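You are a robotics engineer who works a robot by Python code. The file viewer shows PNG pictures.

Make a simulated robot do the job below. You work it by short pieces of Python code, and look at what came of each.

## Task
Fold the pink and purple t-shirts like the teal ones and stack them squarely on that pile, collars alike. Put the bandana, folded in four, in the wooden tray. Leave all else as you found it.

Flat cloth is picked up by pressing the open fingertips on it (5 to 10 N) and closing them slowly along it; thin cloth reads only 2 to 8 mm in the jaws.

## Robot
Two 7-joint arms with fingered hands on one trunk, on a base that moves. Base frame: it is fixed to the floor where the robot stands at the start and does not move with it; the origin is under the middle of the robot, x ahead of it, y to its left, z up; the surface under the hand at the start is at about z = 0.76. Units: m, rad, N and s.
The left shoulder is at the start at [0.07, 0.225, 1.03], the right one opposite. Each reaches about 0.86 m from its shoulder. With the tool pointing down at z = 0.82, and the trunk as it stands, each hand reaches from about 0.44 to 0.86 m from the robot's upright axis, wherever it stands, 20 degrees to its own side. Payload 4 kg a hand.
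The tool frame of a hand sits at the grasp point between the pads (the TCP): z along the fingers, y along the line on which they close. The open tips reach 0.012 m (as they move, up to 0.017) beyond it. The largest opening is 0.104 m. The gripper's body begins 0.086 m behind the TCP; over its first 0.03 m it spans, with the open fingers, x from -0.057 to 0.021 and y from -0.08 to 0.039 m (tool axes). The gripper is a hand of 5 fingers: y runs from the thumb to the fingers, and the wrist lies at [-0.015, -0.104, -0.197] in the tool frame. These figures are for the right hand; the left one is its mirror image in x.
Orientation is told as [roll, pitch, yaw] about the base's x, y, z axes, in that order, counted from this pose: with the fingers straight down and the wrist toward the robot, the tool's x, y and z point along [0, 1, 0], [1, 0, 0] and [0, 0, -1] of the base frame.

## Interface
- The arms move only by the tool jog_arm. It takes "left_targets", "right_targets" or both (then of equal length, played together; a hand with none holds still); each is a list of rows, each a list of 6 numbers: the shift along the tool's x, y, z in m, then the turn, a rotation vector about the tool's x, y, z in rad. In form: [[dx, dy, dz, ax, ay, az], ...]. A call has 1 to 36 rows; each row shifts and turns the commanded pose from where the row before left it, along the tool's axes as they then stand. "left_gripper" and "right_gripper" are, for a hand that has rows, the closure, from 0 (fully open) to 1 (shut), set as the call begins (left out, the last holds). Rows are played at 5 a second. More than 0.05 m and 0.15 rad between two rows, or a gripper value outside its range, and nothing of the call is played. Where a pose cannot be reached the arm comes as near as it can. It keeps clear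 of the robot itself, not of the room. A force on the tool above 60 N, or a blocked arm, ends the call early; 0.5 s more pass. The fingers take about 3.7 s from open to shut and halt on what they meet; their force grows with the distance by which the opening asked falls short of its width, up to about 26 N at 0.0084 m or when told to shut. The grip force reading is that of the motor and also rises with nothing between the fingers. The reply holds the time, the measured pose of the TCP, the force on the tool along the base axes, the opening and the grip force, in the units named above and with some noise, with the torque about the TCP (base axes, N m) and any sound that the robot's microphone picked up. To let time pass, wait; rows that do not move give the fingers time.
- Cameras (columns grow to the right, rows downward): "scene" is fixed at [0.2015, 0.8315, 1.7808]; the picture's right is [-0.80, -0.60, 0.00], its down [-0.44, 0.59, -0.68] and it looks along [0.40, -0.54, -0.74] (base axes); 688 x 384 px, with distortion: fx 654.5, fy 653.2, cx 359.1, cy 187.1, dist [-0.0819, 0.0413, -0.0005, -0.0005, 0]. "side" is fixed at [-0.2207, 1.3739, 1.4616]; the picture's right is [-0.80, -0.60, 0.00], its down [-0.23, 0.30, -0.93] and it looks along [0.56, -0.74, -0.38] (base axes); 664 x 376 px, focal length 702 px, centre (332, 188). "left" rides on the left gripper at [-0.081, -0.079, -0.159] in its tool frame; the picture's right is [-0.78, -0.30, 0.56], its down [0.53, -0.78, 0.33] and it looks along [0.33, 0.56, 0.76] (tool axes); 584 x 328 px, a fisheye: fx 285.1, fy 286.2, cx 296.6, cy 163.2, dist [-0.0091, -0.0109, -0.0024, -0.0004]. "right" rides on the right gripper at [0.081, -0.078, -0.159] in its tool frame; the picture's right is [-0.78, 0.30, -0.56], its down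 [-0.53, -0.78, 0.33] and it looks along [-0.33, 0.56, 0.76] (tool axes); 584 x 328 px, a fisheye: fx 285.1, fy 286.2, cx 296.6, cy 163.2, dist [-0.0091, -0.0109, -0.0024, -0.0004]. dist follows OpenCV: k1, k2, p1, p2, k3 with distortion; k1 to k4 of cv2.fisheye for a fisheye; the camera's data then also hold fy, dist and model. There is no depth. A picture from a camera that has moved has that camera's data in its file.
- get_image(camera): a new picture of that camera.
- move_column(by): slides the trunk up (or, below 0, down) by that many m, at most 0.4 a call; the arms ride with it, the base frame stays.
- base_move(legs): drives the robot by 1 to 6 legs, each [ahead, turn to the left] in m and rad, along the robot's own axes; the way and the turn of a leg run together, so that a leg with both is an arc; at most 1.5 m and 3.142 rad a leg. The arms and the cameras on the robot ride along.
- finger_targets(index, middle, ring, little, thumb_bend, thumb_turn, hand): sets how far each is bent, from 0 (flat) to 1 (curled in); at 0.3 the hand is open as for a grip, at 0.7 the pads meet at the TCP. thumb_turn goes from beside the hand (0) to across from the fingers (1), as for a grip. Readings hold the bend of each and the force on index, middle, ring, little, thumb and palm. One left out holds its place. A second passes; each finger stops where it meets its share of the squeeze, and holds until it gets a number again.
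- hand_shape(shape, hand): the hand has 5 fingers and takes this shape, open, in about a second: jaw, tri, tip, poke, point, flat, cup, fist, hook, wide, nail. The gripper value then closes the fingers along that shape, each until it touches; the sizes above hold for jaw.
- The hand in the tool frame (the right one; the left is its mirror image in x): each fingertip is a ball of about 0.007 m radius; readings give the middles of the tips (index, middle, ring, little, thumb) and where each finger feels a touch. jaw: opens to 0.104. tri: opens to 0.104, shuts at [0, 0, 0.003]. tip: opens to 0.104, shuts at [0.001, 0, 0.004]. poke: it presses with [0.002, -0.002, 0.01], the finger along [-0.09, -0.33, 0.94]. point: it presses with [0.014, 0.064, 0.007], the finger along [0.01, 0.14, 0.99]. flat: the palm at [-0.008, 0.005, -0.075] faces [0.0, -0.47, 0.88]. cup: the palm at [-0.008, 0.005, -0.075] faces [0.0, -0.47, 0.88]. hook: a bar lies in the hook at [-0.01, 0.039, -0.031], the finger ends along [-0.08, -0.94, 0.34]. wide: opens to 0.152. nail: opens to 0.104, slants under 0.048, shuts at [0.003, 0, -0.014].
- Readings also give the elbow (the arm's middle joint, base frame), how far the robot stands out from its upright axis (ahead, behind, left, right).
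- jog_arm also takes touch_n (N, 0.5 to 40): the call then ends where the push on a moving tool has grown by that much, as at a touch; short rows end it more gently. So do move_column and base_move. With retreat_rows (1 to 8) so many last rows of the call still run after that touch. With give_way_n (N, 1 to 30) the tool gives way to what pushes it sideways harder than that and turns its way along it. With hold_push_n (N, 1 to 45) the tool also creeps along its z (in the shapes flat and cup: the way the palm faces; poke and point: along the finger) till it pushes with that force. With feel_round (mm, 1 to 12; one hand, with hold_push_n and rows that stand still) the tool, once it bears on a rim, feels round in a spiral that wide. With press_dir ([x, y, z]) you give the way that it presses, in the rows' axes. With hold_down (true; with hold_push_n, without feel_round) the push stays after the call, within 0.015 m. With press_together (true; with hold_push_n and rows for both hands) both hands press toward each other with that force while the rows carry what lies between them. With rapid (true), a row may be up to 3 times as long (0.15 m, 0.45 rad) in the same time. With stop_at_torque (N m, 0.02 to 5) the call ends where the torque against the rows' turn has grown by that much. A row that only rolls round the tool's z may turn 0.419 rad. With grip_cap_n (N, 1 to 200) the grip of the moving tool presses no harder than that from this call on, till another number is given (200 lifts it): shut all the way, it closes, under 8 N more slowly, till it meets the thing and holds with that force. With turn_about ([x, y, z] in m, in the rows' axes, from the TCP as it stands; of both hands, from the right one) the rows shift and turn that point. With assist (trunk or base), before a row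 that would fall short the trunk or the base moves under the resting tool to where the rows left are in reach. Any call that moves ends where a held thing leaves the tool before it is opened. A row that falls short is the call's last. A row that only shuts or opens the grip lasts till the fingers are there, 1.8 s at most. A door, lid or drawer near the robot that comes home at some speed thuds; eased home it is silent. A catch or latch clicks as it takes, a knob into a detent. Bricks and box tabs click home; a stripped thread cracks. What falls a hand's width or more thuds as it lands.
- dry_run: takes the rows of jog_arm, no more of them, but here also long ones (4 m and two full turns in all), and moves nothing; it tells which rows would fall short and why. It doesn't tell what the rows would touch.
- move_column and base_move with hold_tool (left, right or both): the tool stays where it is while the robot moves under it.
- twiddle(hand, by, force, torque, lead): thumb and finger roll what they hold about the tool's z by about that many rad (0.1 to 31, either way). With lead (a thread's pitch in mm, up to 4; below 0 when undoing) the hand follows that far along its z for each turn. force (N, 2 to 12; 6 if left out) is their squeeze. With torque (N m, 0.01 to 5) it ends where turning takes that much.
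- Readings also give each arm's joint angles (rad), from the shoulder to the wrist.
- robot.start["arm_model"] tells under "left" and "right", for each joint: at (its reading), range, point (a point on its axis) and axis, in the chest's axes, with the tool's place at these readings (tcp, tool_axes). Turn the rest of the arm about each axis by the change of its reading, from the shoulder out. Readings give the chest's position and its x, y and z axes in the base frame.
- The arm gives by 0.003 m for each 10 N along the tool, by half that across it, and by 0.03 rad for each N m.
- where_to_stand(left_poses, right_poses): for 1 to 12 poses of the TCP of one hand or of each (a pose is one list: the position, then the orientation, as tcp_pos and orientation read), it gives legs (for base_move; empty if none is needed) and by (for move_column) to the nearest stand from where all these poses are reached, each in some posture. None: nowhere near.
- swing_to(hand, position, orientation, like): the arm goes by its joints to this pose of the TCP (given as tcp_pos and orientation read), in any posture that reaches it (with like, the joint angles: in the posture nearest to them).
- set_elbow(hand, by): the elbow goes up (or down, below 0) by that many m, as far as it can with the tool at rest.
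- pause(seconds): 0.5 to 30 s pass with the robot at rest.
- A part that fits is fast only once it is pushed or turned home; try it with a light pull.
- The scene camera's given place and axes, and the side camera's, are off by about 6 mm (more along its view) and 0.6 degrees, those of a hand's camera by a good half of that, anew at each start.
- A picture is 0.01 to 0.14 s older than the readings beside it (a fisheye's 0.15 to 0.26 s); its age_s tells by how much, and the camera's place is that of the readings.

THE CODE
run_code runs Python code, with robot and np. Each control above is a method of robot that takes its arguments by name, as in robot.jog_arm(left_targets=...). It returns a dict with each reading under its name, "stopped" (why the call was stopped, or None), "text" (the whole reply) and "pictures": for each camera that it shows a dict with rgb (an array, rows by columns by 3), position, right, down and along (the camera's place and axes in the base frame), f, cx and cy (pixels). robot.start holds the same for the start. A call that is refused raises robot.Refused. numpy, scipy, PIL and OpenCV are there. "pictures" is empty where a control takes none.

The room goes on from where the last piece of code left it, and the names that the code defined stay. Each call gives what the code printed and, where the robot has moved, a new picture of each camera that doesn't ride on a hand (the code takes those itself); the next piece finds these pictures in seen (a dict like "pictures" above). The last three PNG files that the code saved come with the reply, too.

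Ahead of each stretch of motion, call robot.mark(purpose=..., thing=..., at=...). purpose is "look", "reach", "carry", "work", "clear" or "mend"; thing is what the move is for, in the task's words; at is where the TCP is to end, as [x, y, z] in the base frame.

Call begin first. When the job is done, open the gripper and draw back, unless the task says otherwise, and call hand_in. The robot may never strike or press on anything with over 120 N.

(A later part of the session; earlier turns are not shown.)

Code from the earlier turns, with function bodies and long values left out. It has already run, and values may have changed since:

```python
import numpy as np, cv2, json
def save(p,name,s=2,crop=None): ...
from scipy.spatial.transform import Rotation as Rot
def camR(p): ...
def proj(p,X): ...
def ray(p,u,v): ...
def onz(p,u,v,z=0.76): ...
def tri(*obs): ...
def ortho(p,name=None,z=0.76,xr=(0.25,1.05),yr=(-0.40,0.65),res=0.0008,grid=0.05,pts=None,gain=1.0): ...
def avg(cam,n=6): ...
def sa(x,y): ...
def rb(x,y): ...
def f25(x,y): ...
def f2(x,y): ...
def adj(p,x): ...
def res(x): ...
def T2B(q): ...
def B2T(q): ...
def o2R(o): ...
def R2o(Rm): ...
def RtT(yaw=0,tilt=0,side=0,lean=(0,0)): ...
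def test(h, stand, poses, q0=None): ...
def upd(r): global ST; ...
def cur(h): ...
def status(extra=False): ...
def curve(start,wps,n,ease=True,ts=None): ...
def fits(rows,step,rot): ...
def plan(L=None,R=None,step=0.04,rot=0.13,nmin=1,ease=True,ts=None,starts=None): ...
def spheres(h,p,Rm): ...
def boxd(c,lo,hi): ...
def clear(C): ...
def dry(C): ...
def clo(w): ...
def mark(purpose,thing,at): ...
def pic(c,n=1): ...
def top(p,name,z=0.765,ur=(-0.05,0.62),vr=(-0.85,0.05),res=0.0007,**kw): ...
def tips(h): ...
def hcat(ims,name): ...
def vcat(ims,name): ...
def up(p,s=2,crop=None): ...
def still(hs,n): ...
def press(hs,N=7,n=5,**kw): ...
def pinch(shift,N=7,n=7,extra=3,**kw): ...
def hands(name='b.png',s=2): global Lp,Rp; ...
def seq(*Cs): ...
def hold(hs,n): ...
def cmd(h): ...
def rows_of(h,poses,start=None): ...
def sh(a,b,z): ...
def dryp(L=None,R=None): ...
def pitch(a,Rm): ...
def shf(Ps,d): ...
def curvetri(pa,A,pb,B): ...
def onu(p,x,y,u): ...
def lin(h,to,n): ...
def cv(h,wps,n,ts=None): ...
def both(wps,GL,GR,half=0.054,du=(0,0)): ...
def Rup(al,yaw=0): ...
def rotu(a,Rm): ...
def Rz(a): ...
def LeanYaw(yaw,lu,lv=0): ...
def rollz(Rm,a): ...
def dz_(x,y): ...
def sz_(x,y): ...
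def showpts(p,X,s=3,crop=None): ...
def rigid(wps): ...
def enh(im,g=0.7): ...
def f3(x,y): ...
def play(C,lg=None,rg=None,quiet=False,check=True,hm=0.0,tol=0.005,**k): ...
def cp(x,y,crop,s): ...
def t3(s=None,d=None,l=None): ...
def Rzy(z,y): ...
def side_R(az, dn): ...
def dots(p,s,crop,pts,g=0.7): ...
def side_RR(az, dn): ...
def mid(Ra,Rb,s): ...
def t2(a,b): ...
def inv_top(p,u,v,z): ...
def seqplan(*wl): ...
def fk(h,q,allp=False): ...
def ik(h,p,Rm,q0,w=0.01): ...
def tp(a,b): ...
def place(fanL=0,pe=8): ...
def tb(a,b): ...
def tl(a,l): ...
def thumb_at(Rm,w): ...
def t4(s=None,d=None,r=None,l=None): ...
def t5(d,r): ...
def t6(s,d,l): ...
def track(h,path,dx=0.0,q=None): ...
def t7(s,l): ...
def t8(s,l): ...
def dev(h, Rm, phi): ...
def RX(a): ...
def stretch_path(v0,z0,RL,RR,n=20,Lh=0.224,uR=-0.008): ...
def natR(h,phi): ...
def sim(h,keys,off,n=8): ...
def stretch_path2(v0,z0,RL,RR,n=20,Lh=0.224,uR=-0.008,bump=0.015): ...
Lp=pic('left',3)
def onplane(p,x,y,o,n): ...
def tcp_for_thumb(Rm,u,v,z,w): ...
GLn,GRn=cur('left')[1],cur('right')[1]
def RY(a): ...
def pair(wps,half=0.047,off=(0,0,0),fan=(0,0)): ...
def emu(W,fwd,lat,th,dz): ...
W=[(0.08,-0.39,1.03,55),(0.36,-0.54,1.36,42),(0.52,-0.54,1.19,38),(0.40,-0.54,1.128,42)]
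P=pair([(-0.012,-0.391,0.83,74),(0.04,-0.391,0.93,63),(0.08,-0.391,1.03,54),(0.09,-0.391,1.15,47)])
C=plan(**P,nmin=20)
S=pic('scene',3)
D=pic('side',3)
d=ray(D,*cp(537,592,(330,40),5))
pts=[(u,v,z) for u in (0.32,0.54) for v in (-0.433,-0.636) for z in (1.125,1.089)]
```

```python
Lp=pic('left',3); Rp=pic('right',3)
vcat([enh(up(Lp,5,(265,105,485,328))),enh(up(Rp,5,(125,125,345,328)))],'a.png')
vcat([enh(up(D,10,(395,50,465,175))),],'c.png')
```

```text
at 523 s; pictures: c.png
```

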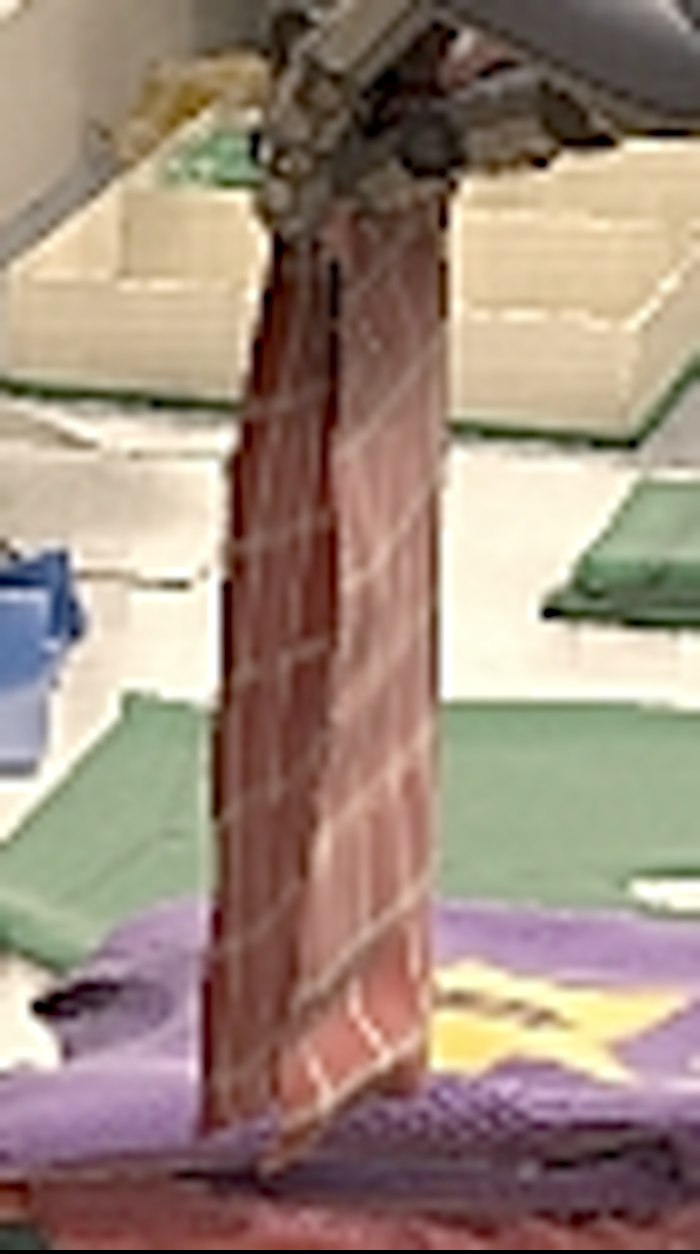

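```python
mark('carry','bandana',(0.29,-0.455,1.375))
r=upd(robot.move_column(by=0.225)); status()
r=upd(robot.base_move(legs=[[0.215,-0.157]])); status()
hands(); S=pic('scene',3); D=pic('side',3); vcat([up(D,5,(230,0,470,130)),up(S,5,(230,0,470,130))],'a.png')
```

```text
t 526.5 stopped None base [-0.498 -0.323] hd 0.2 chest z 1.3453
  left [ 0.0892 -0.3442  1.3749] rpy [-17. -48.  -6.] F [-0.2 -6.2  0.3] open 0.0 grip 26.0 ff [0.0, 0.0, 0.1, 0.0, 0.0, 0.1] elb [-0.14 -0.04  1.19]
  right [ 0.0893 -0.4371  1.3742] rpy [ 24. -48.   8.] F [4.  2.2 2.5] open 0.0 grip 25.6 ff [0.0, 0.1, 0.0, 0.0, 0.0, 0.0] elb [-0.25 -0.83  1.39]
t 528.3 stopped None base [-0.282 -0.34 ] hd -8.7 chest z 1.3454
  left [ 0.2891 -0.4479  1.3771] rpy [-17. -48. -15.] F [-0.6 -3.8  0.9] open 0.0 grip 26.3 ff [0.0, 0.0, 0.0, 0.0, 0.0, 0.0] elb [ 0.11 -0.11  1.19]
  right [ 0.2758 -0.5397  1.3768] rpy [ 24. -48.  -1.] F [2.1 2.6 2.5] open 0.0 grip 26.0 ff [0.0, 0.0, 0.1, 0.0, 0.1, 0.0] elb [-0.12 -0.87  1.39]
at 529 s; pictures: scene, side, b.png, a.png
```

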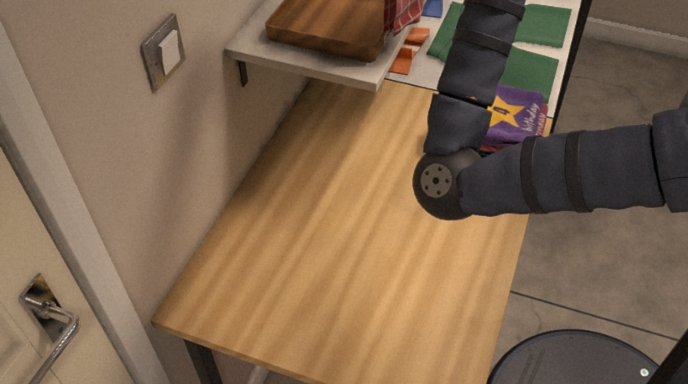

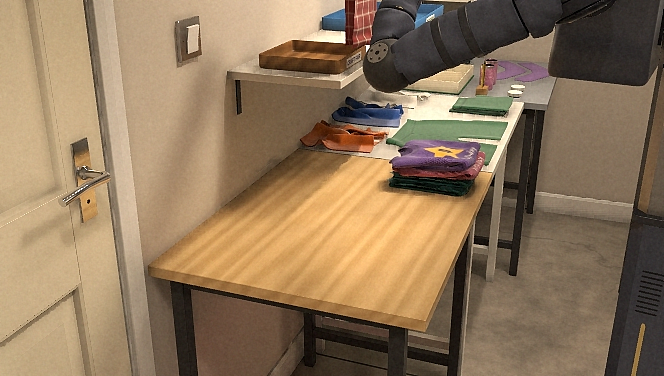

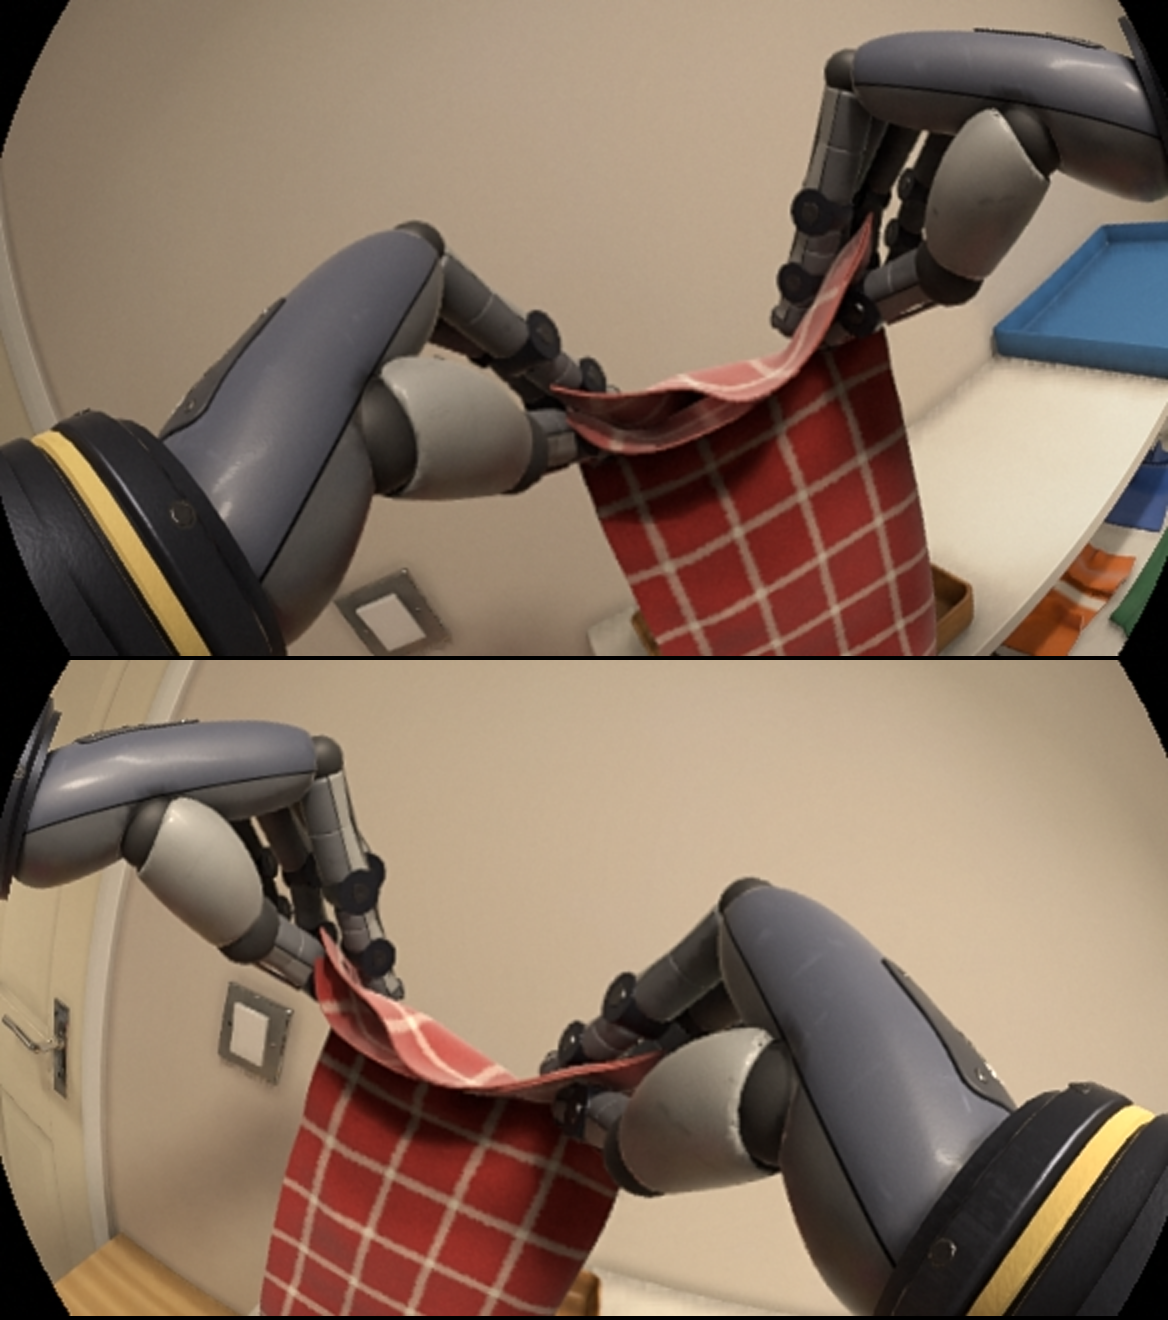

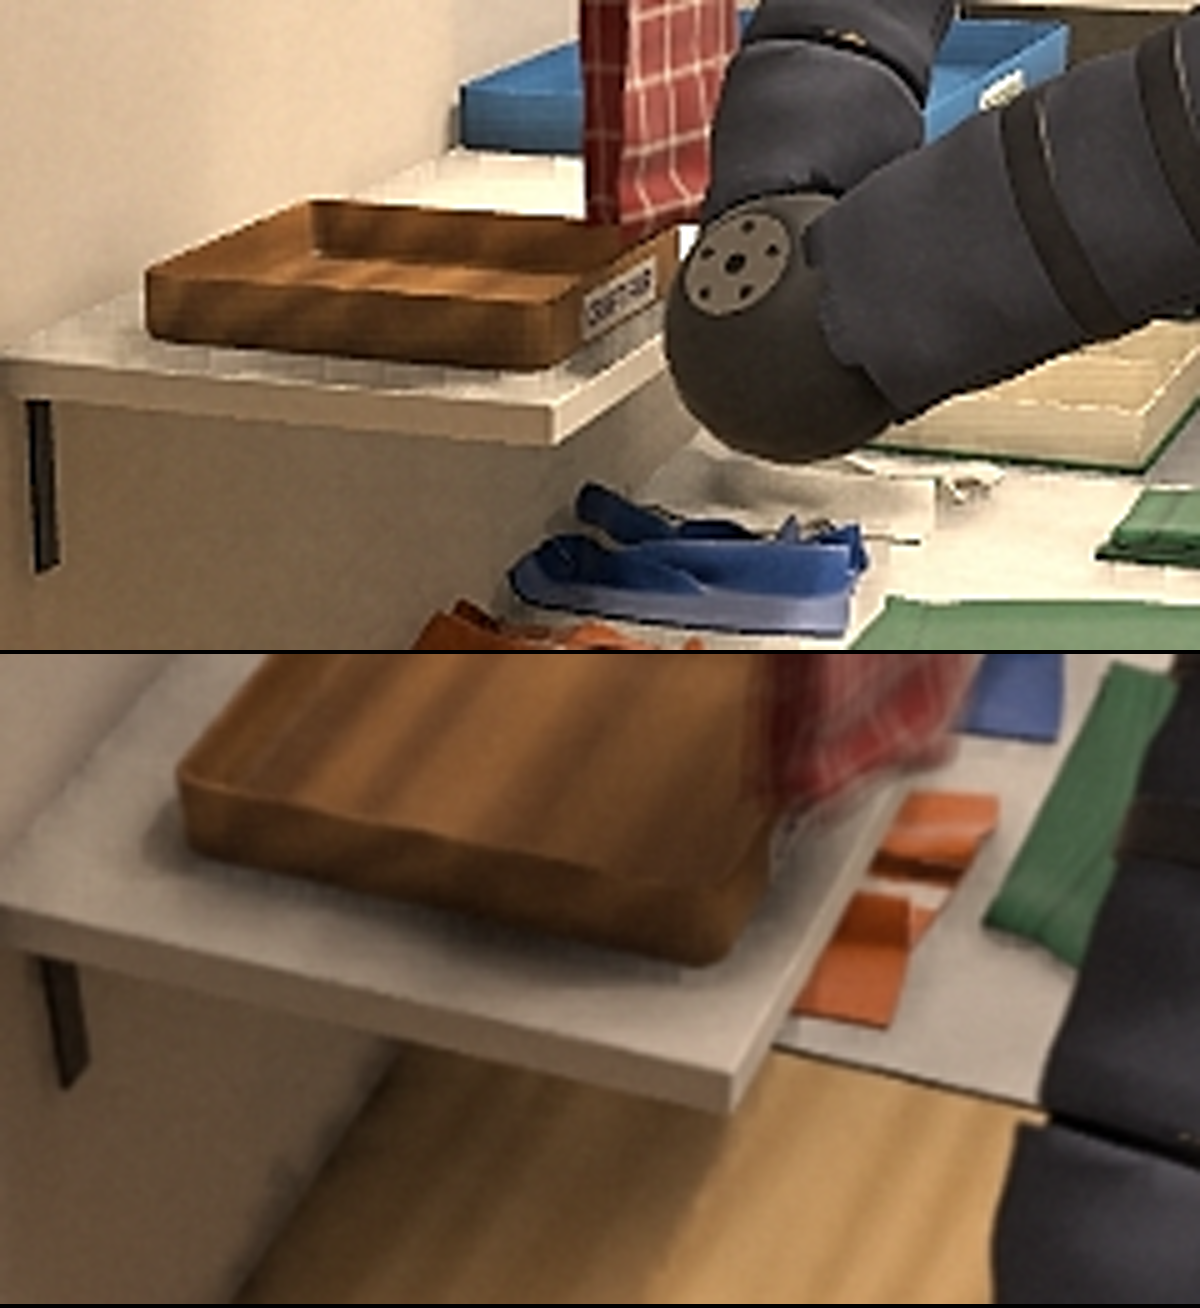

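```python
Lp=pic('left',2); Rp=pic('right',2)
pts=[(u,v,z) for u in (0.326,0.535) for v in (-0.435,-0.636) for z in (1.125,)]+[(0.595,-0.386,1.089),(0.307,-0.386,1.089),(0.307,-0.7,1.089),(0.307,-0.8,1.089),(0.595,0,0.761)]
vcat([dots(Lp,4,(200,200,584,328),pts),dots(Rp,4,(0,230,384,328),pts)],'a.png')
def Rzz(a): return Rot.from_euler('z',a,degrees=True).as_matrix()
def pair2(wps,half=0.047):
    Lw=[];Rw=[]
    for w in wps:
        u,v,z,a=w[:4]; o=dict(du=0,dz=0,roll=0,fan=0,half=half); o.update(w[4] if len(w)>4 else {})
        p=np.array([u,v,z]); d=np.array([o['du']/2,o['half'],o['dz']/2])
        Lw.append((p+d,Rzz(-o['fan'])@RX(o['roll'])@RY(80-a)@GLn)); Rw.append((p-d,Rzz(o['fan'])@RX(-o['roll'])@RY(80-a)@GRn))
    return dict(L=Lw,R=Rw)
def armclear(C):
    out={}
    for h in C:
        m=9
        for q,_,_ in track(h,C[h]):
            P=fk(h,q,True)[2]
            for s in np.linspace(0,1,9):
                x=np.array(P[3])*(1-s)+np.array(P[5])*s
                m=min(m,boxd(x,(0.305,-1.6,1.066),(0.6,-0.384,1.09))-0.055,boxd(x,(0.324,-0.638,1.09),(0.537,-0.433,1.126))-0.055)
        out[h]=round(m,3)
    return out
o=dict(dz=-0.008)
W1=[(0.325,-0.525,1.378,45,o),(0.343,-0.535,1.355,43,o),(0.346,-0.535,1.328,42,o)]
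W2=[(0.372,-0.535,1.308,41,o),(0.41,-0.535,1.28,40,o),(0.46,-0.535,1.228,39,o),(0.505,-0.535,1.18,38,o)]
Cs=seqplan(dict(**pair2(W1),nmin=11,ts=np.array([0.5,0.78,1.0])),dict(**pair2(W2),nmin=18))
C=seq(*Cs); print(len(C['left']),clear(C),armclear(C),dryp(C['left'],C['right']))
for h in C: print([np.round(x[0],2).tolist() for x in track(h,C[h])[4::6]])
```

```text
29 {'left': {'shelf': np.float64(0.081), 'wall': np.float64(0.045), 'table': np.float64(0.411)}, 'right': {'shelf': np.float64(0.086), 'wall': np.float64(0.042), 'table': np.float64(0.416)}, 'hands': np.float64(0.041)} {'left': np.float64(0.078), 'right': np.float64(0.085)} every row is in reach
[[1.11, 0.09, -0.78, 1.89, -0.04, -1.42, 0.95], [1.04, 0.08, -0.82, 1.79, -0.08, -1.34, 1.0], [1.03, 0.09, -0.81, 1.61, -0.06, -1.16, 1.01], [1.02, 0.07, -0.82, 1.31, -0.08, -0.89, 1.04], [1.04, 0.02, -0.82, 1.04, -0.11, -0.68, 1.08]]
[[1.97, 1.02, -1.83, 1.89, 0.58, -0.26, 1.51], [1.88, 0.98, -1.86, 1.77, 0.58, -0.16, 1.48], [1.78, 0.85, -1.85, 1.55, 0.56, -0.06, 1.48], [1.62, 0.65, -1.84, 1.2, 0.55, 0.1, 1.47], [1.54, 0.46, -1.91, 0.85, 0.55, 0.27, 1.53]]
at 531 s; pictures: scene, side, a.png
```

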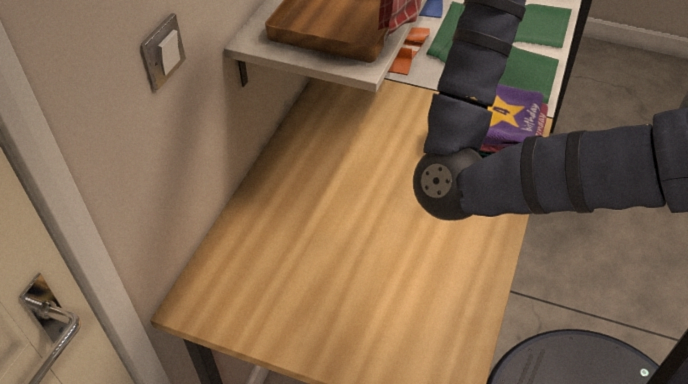

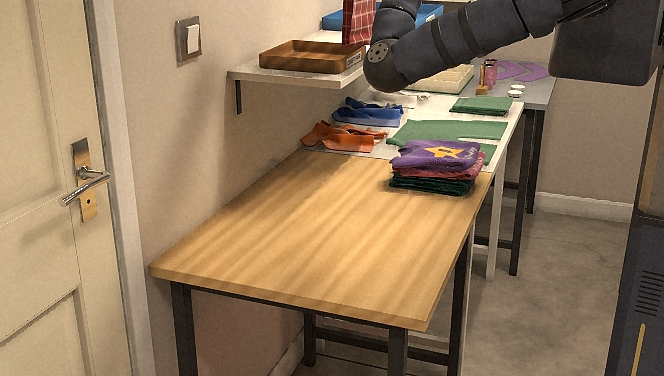

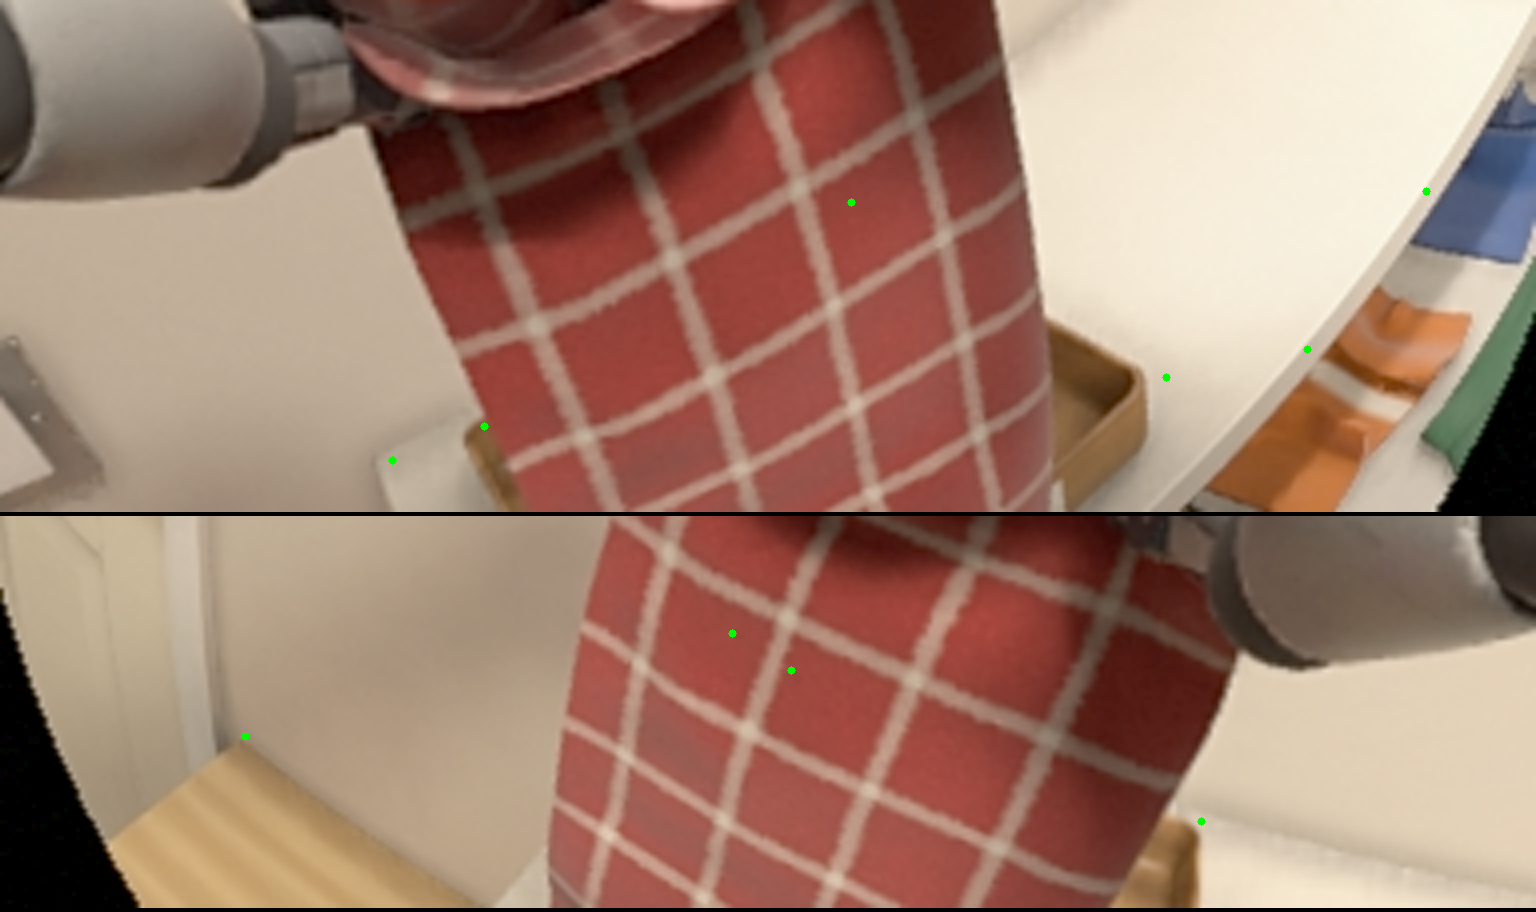

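```python
vT=-0.533
W1=[(0.325,-0.523,1.378,45,o),(0.346,vT,1.358,43,o),(0.348,vT,1.332,42,o)]
C=plan(**pair2(W1),nmin=13,ts=np.array([0.48,0.76,1.0]))
mark('carry','bandana',C['left'][-1][0])
play(C)
S=pic('scene',1); D=pic('side',1); vcat([up(D,8,(245,0,385,90)),up(S,7,(255,0,415,80))],'a.png')
```

```text
t 534.3 stopped None base [-0.282 -0.34 ] hd -8.7 chest z 1.3451
  left [ 0.351  -0.4891  1.3264] rpy [-18. -42.  -5.] F [-1.7 -4.7  0.8] open 0.0 grip 26.3 ff [0.0, 0.0, 0.0, 0.0, 0.1, 0.0] elb [ 0.12 -0.14  1.21]
  right [ 0.3517 -0.5813  1.3342] rpy [ 25. -43.   7.] F [2.  1.7 1.7] open 0.0 grip 26.0 ff [0.0, 0.0, 0.1, 0.0, 0.0, 0.1] elb [-0.1  -0.86  1.4 ]
at 534 s; pictures: scene, side, a.png
```

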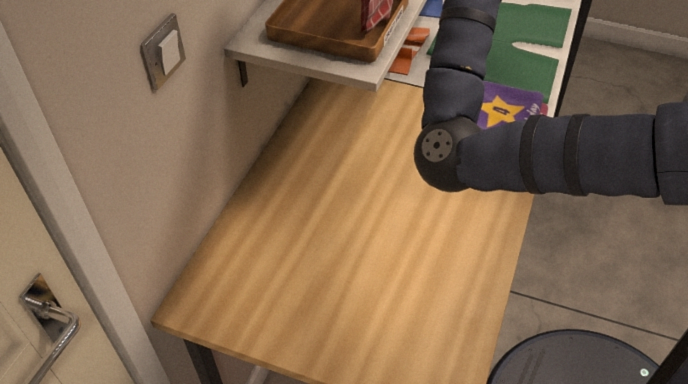

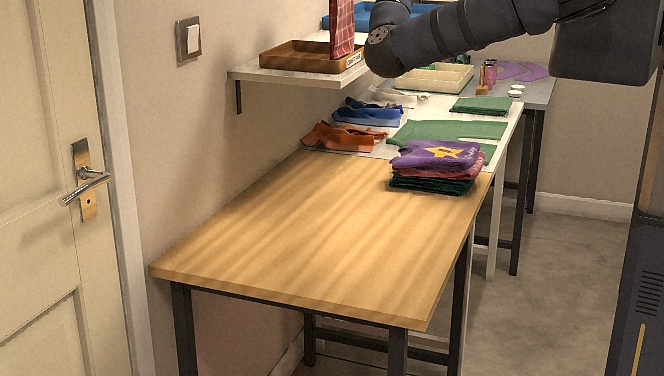

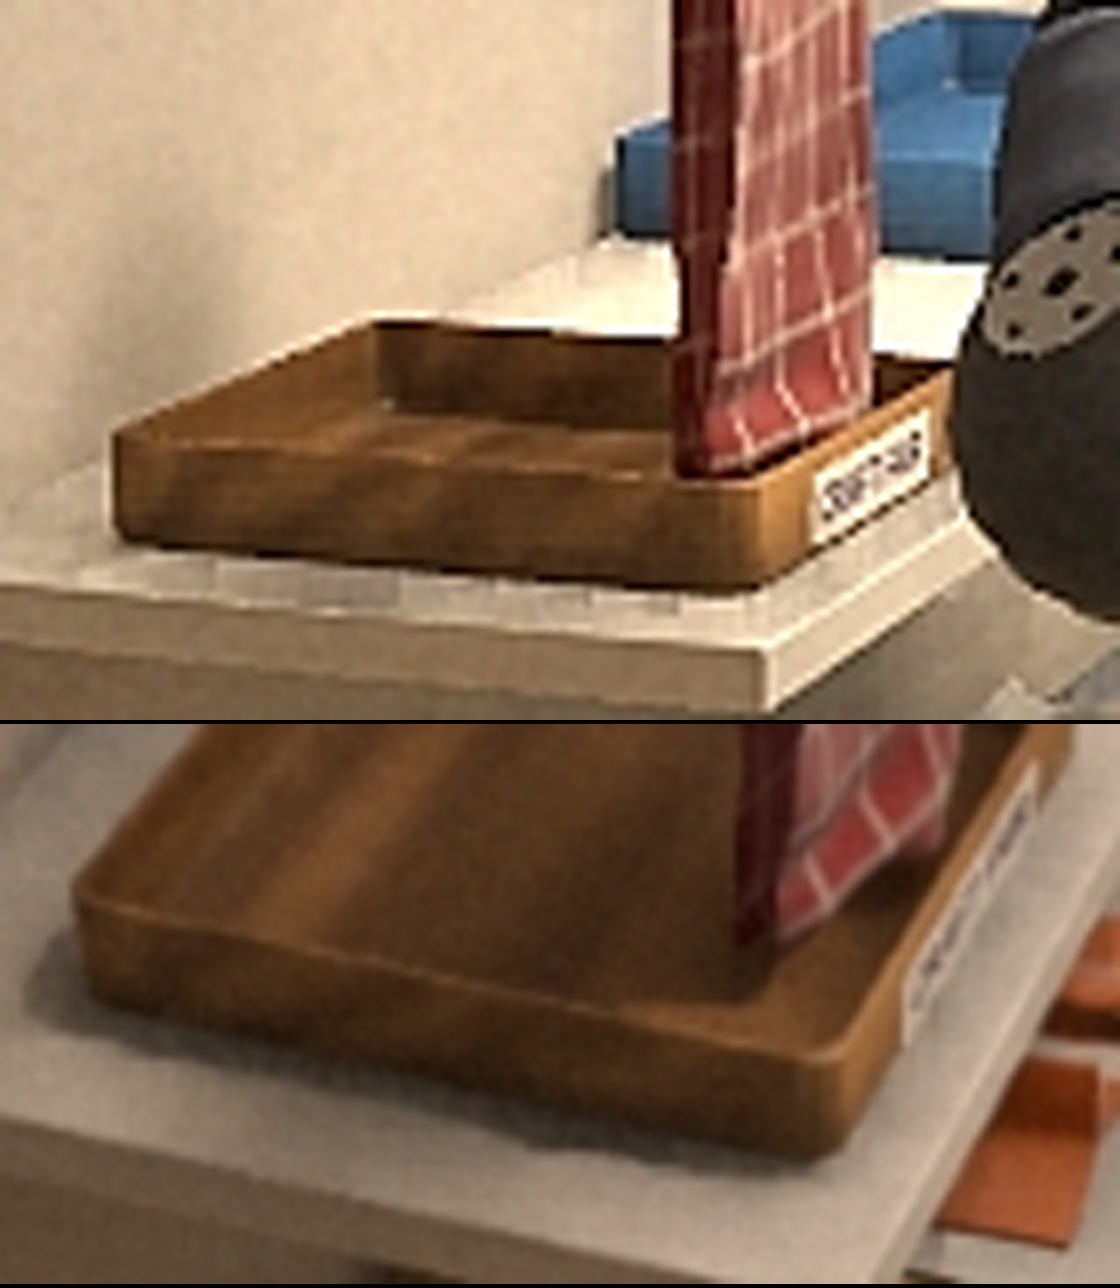

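```python
W2=[(0.372,vT,1.311,41,o),(0.405,vT,1.288,40,o),(0.455,vT,1.238,39,o),(0.50,vT,1.188,38,o)]
C=plan(**pair2(W2),nmin=20); print(clear(C),armclear(C))
mark('work','bandana',C['left'][-1][0])
play(C)
S=pic('scene',3); D=pic('side',3); vcat([up(D,8,(245,0,385,90)),up(S,7,(255,0,415,80))],'a.png'); hands()
```

```text
{'left': {'shelf': np.float64(0.089), 'wall': np.float64(0.05), 'table': np.float64(0.419)}, 'right': {'shelf': np.float64(0.094), 'wall': np.float64(0.047), 'table': np.float64(0.424)}, 'hands': np.float64(0.04)} {'left': np.float64(0.087), 'right': np.float64(0.092)}
t 538.9 stopped None base [-0.282 -0.34 ] hd -8.7 chest z 1.3457
  left [ 0.5002 -0.4852  1.1838] rpy [-19. -39.  -5.] F [-2.3 -5.4  1.3] open 0.0 grip 25.8 ff [0.1, 0.0, 0.0, 0.1, 0.1, 0.0] elb [ 0.11 -0.16  1.2 ]
  right [ 0.4994 -0.5784  1.1912] rpy [ 26. -39.   7.] F [1.7 3.  1.9] open 0.0 grip 25.6 ff [0.0, 0.0, 0.0, 0.1, 0.0, 0.0] elb [ 0.03 -0.76  1.34]
at 539 s; pictures: scene, side, a.png, b.png
```

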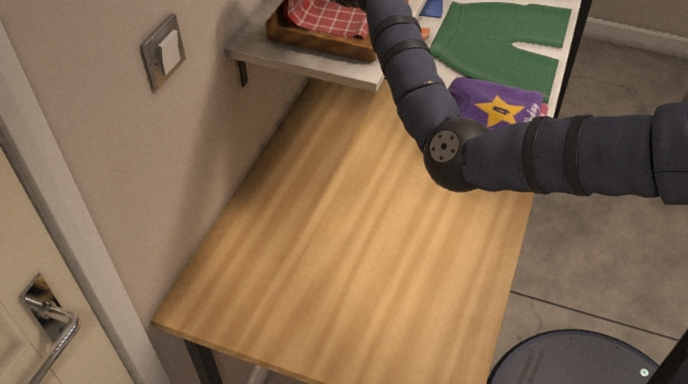

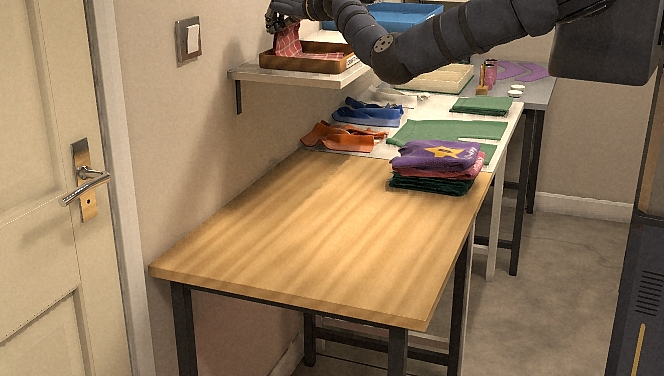

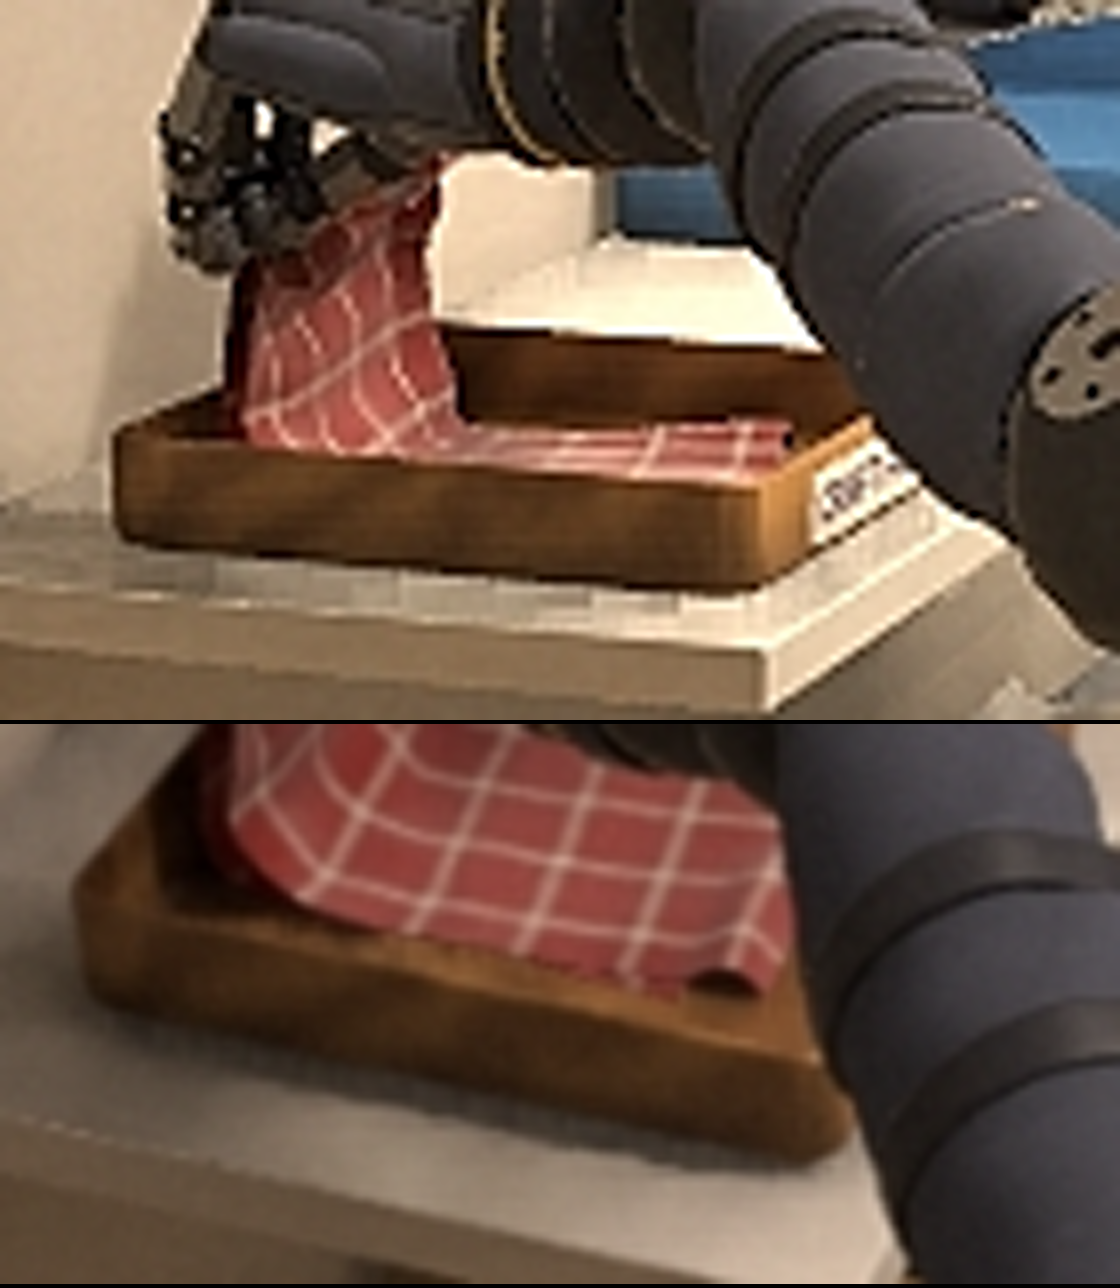

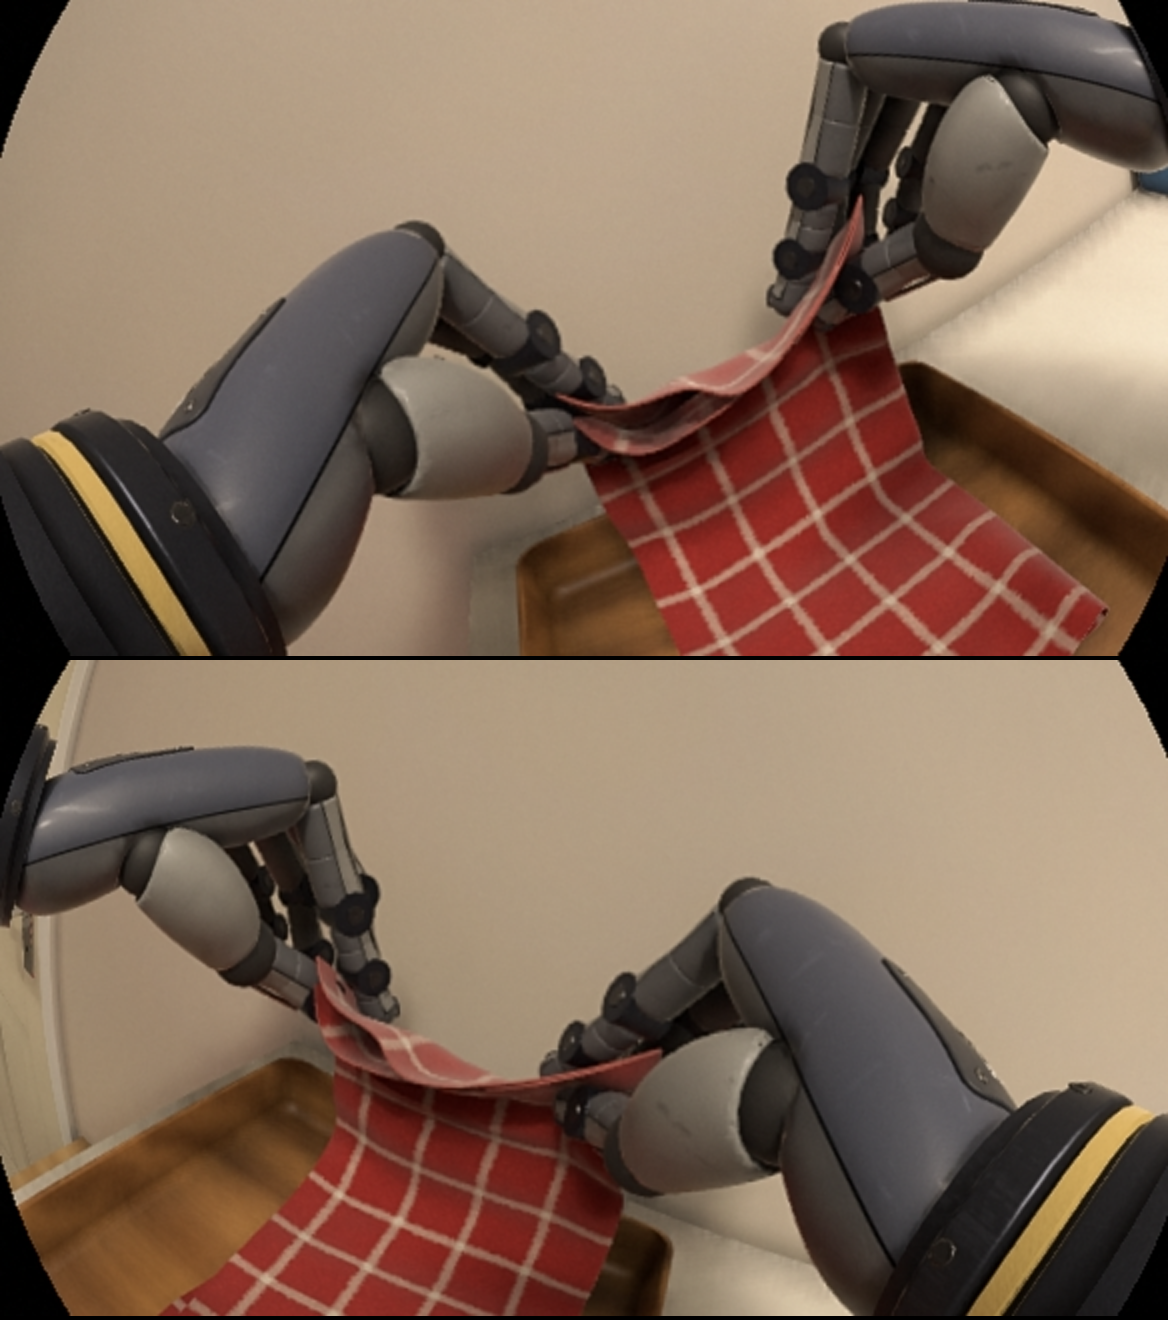

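```python
S=pic('scene',8); Lp=pic('left',3); Rp=pic('right',3)
vcat([enh(up(S,16,(320,10,385,55)),0.6),enh(up(Lp,8,(455,245,584,328)))],'a.png')
hcat([top(S,'t1.png',z=1.102,ur=(0.3,0.56),vr=(-0.66,-0.41),res=0.0004),top(Lp,'t2.png',z=1.102,ur=(0.3,0.56),vr=(-0.66,-0.41),res=0.0004),top(Rp,'t3.png',z=1.102,ur=(0.3,0.56),vr=(-0.66,-0.41),res=0.0004)],'c.png')
import os
for f in ('t1.png','t2.png','t3.png'): os.remove(f)
```

```text
at 539 s; pictures: a.png, c.png
```

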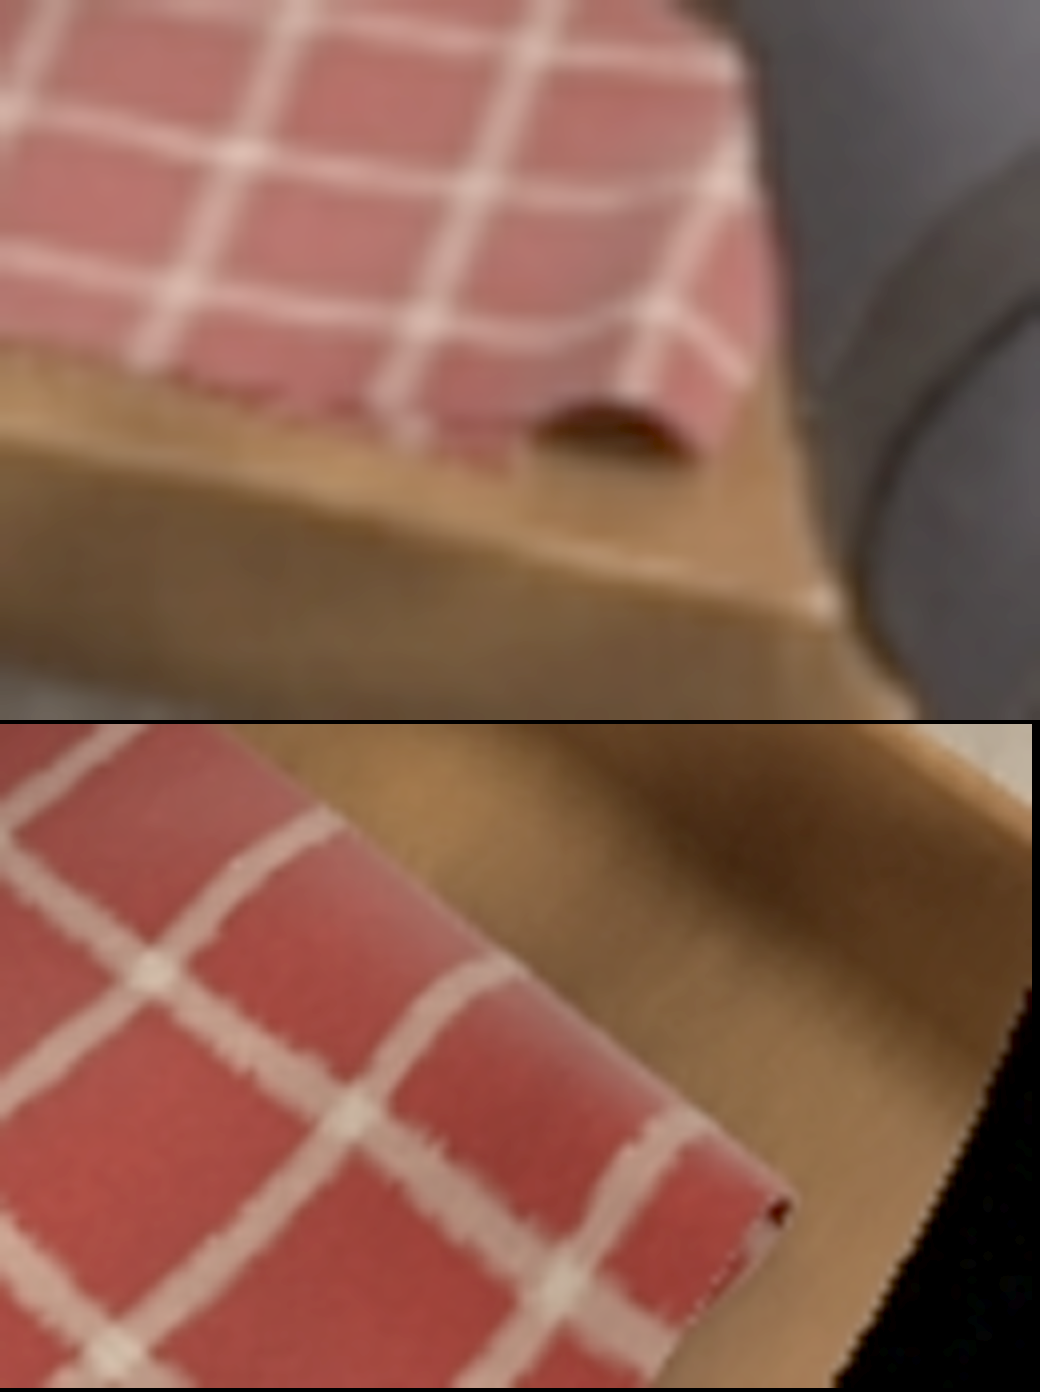

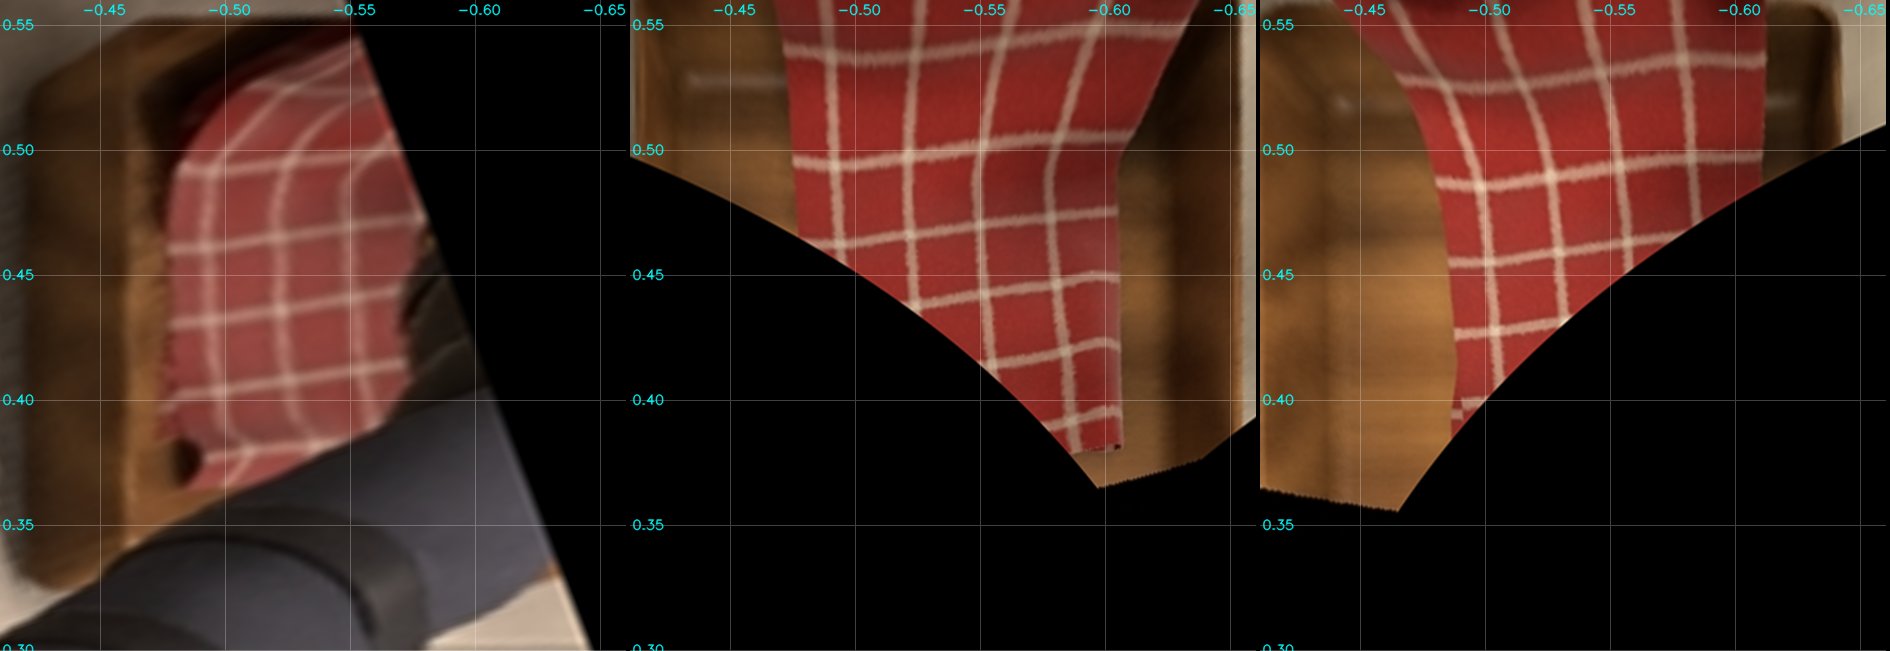

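```python
W3=[(0.457,vT-0.002,1.172,40,dict(dz=-0.003,roll=4,fan=2))]
C=plan(**pair2(W3),nmin=6); print(clear(C),armclear(C))
mark('work','bandana',C['left'][-1][0])
play(C)
S=pic('scene',4); D=pic('side',3); vcat([up(D,8,(245,0,385,90)),up(S,7,(255,0,415,80))],'a.png'); hands()
```

```text
{'left': {'shelf': np.float64(0.075), 'wall': np.float64(0.055), 'table': np.float64(0.405)}, 'right': {'shelf': np.float64(0.075), 'wall': np.float64(0.052), 'table': np.float64(0.405)}, 'hands': np.float64(0.041)} {'left': np.float64(0.083), 'right': np.float64(0.085)}
t 540.5 stopped None base [-0.282 -0.34 ] hd -8.7 chest z 1.3455
  left [ 0.4561 -0.4884  1.1714] rpy [-13. -40. -10.] F [-0.3 -6.1  0.3] open 0.0 grip 25.7 ff [0.0, 0.0, 0.0, 0.0, 0.1, 0.0] elb [ 0.1  -0.14  1.18]
  right [ 0.457  -0.5822  1.1741] rpy [ 20. -40.  12.] F [2.5 3.8 1.8] open 0.0 grip 25.6 ff [0.0, 0.0, 0.1, 0.1, 0.0, 0.0] elb [-0.   -0.8   1.32]
at 541 s; pictures: scene, side, a.png, b.png
```

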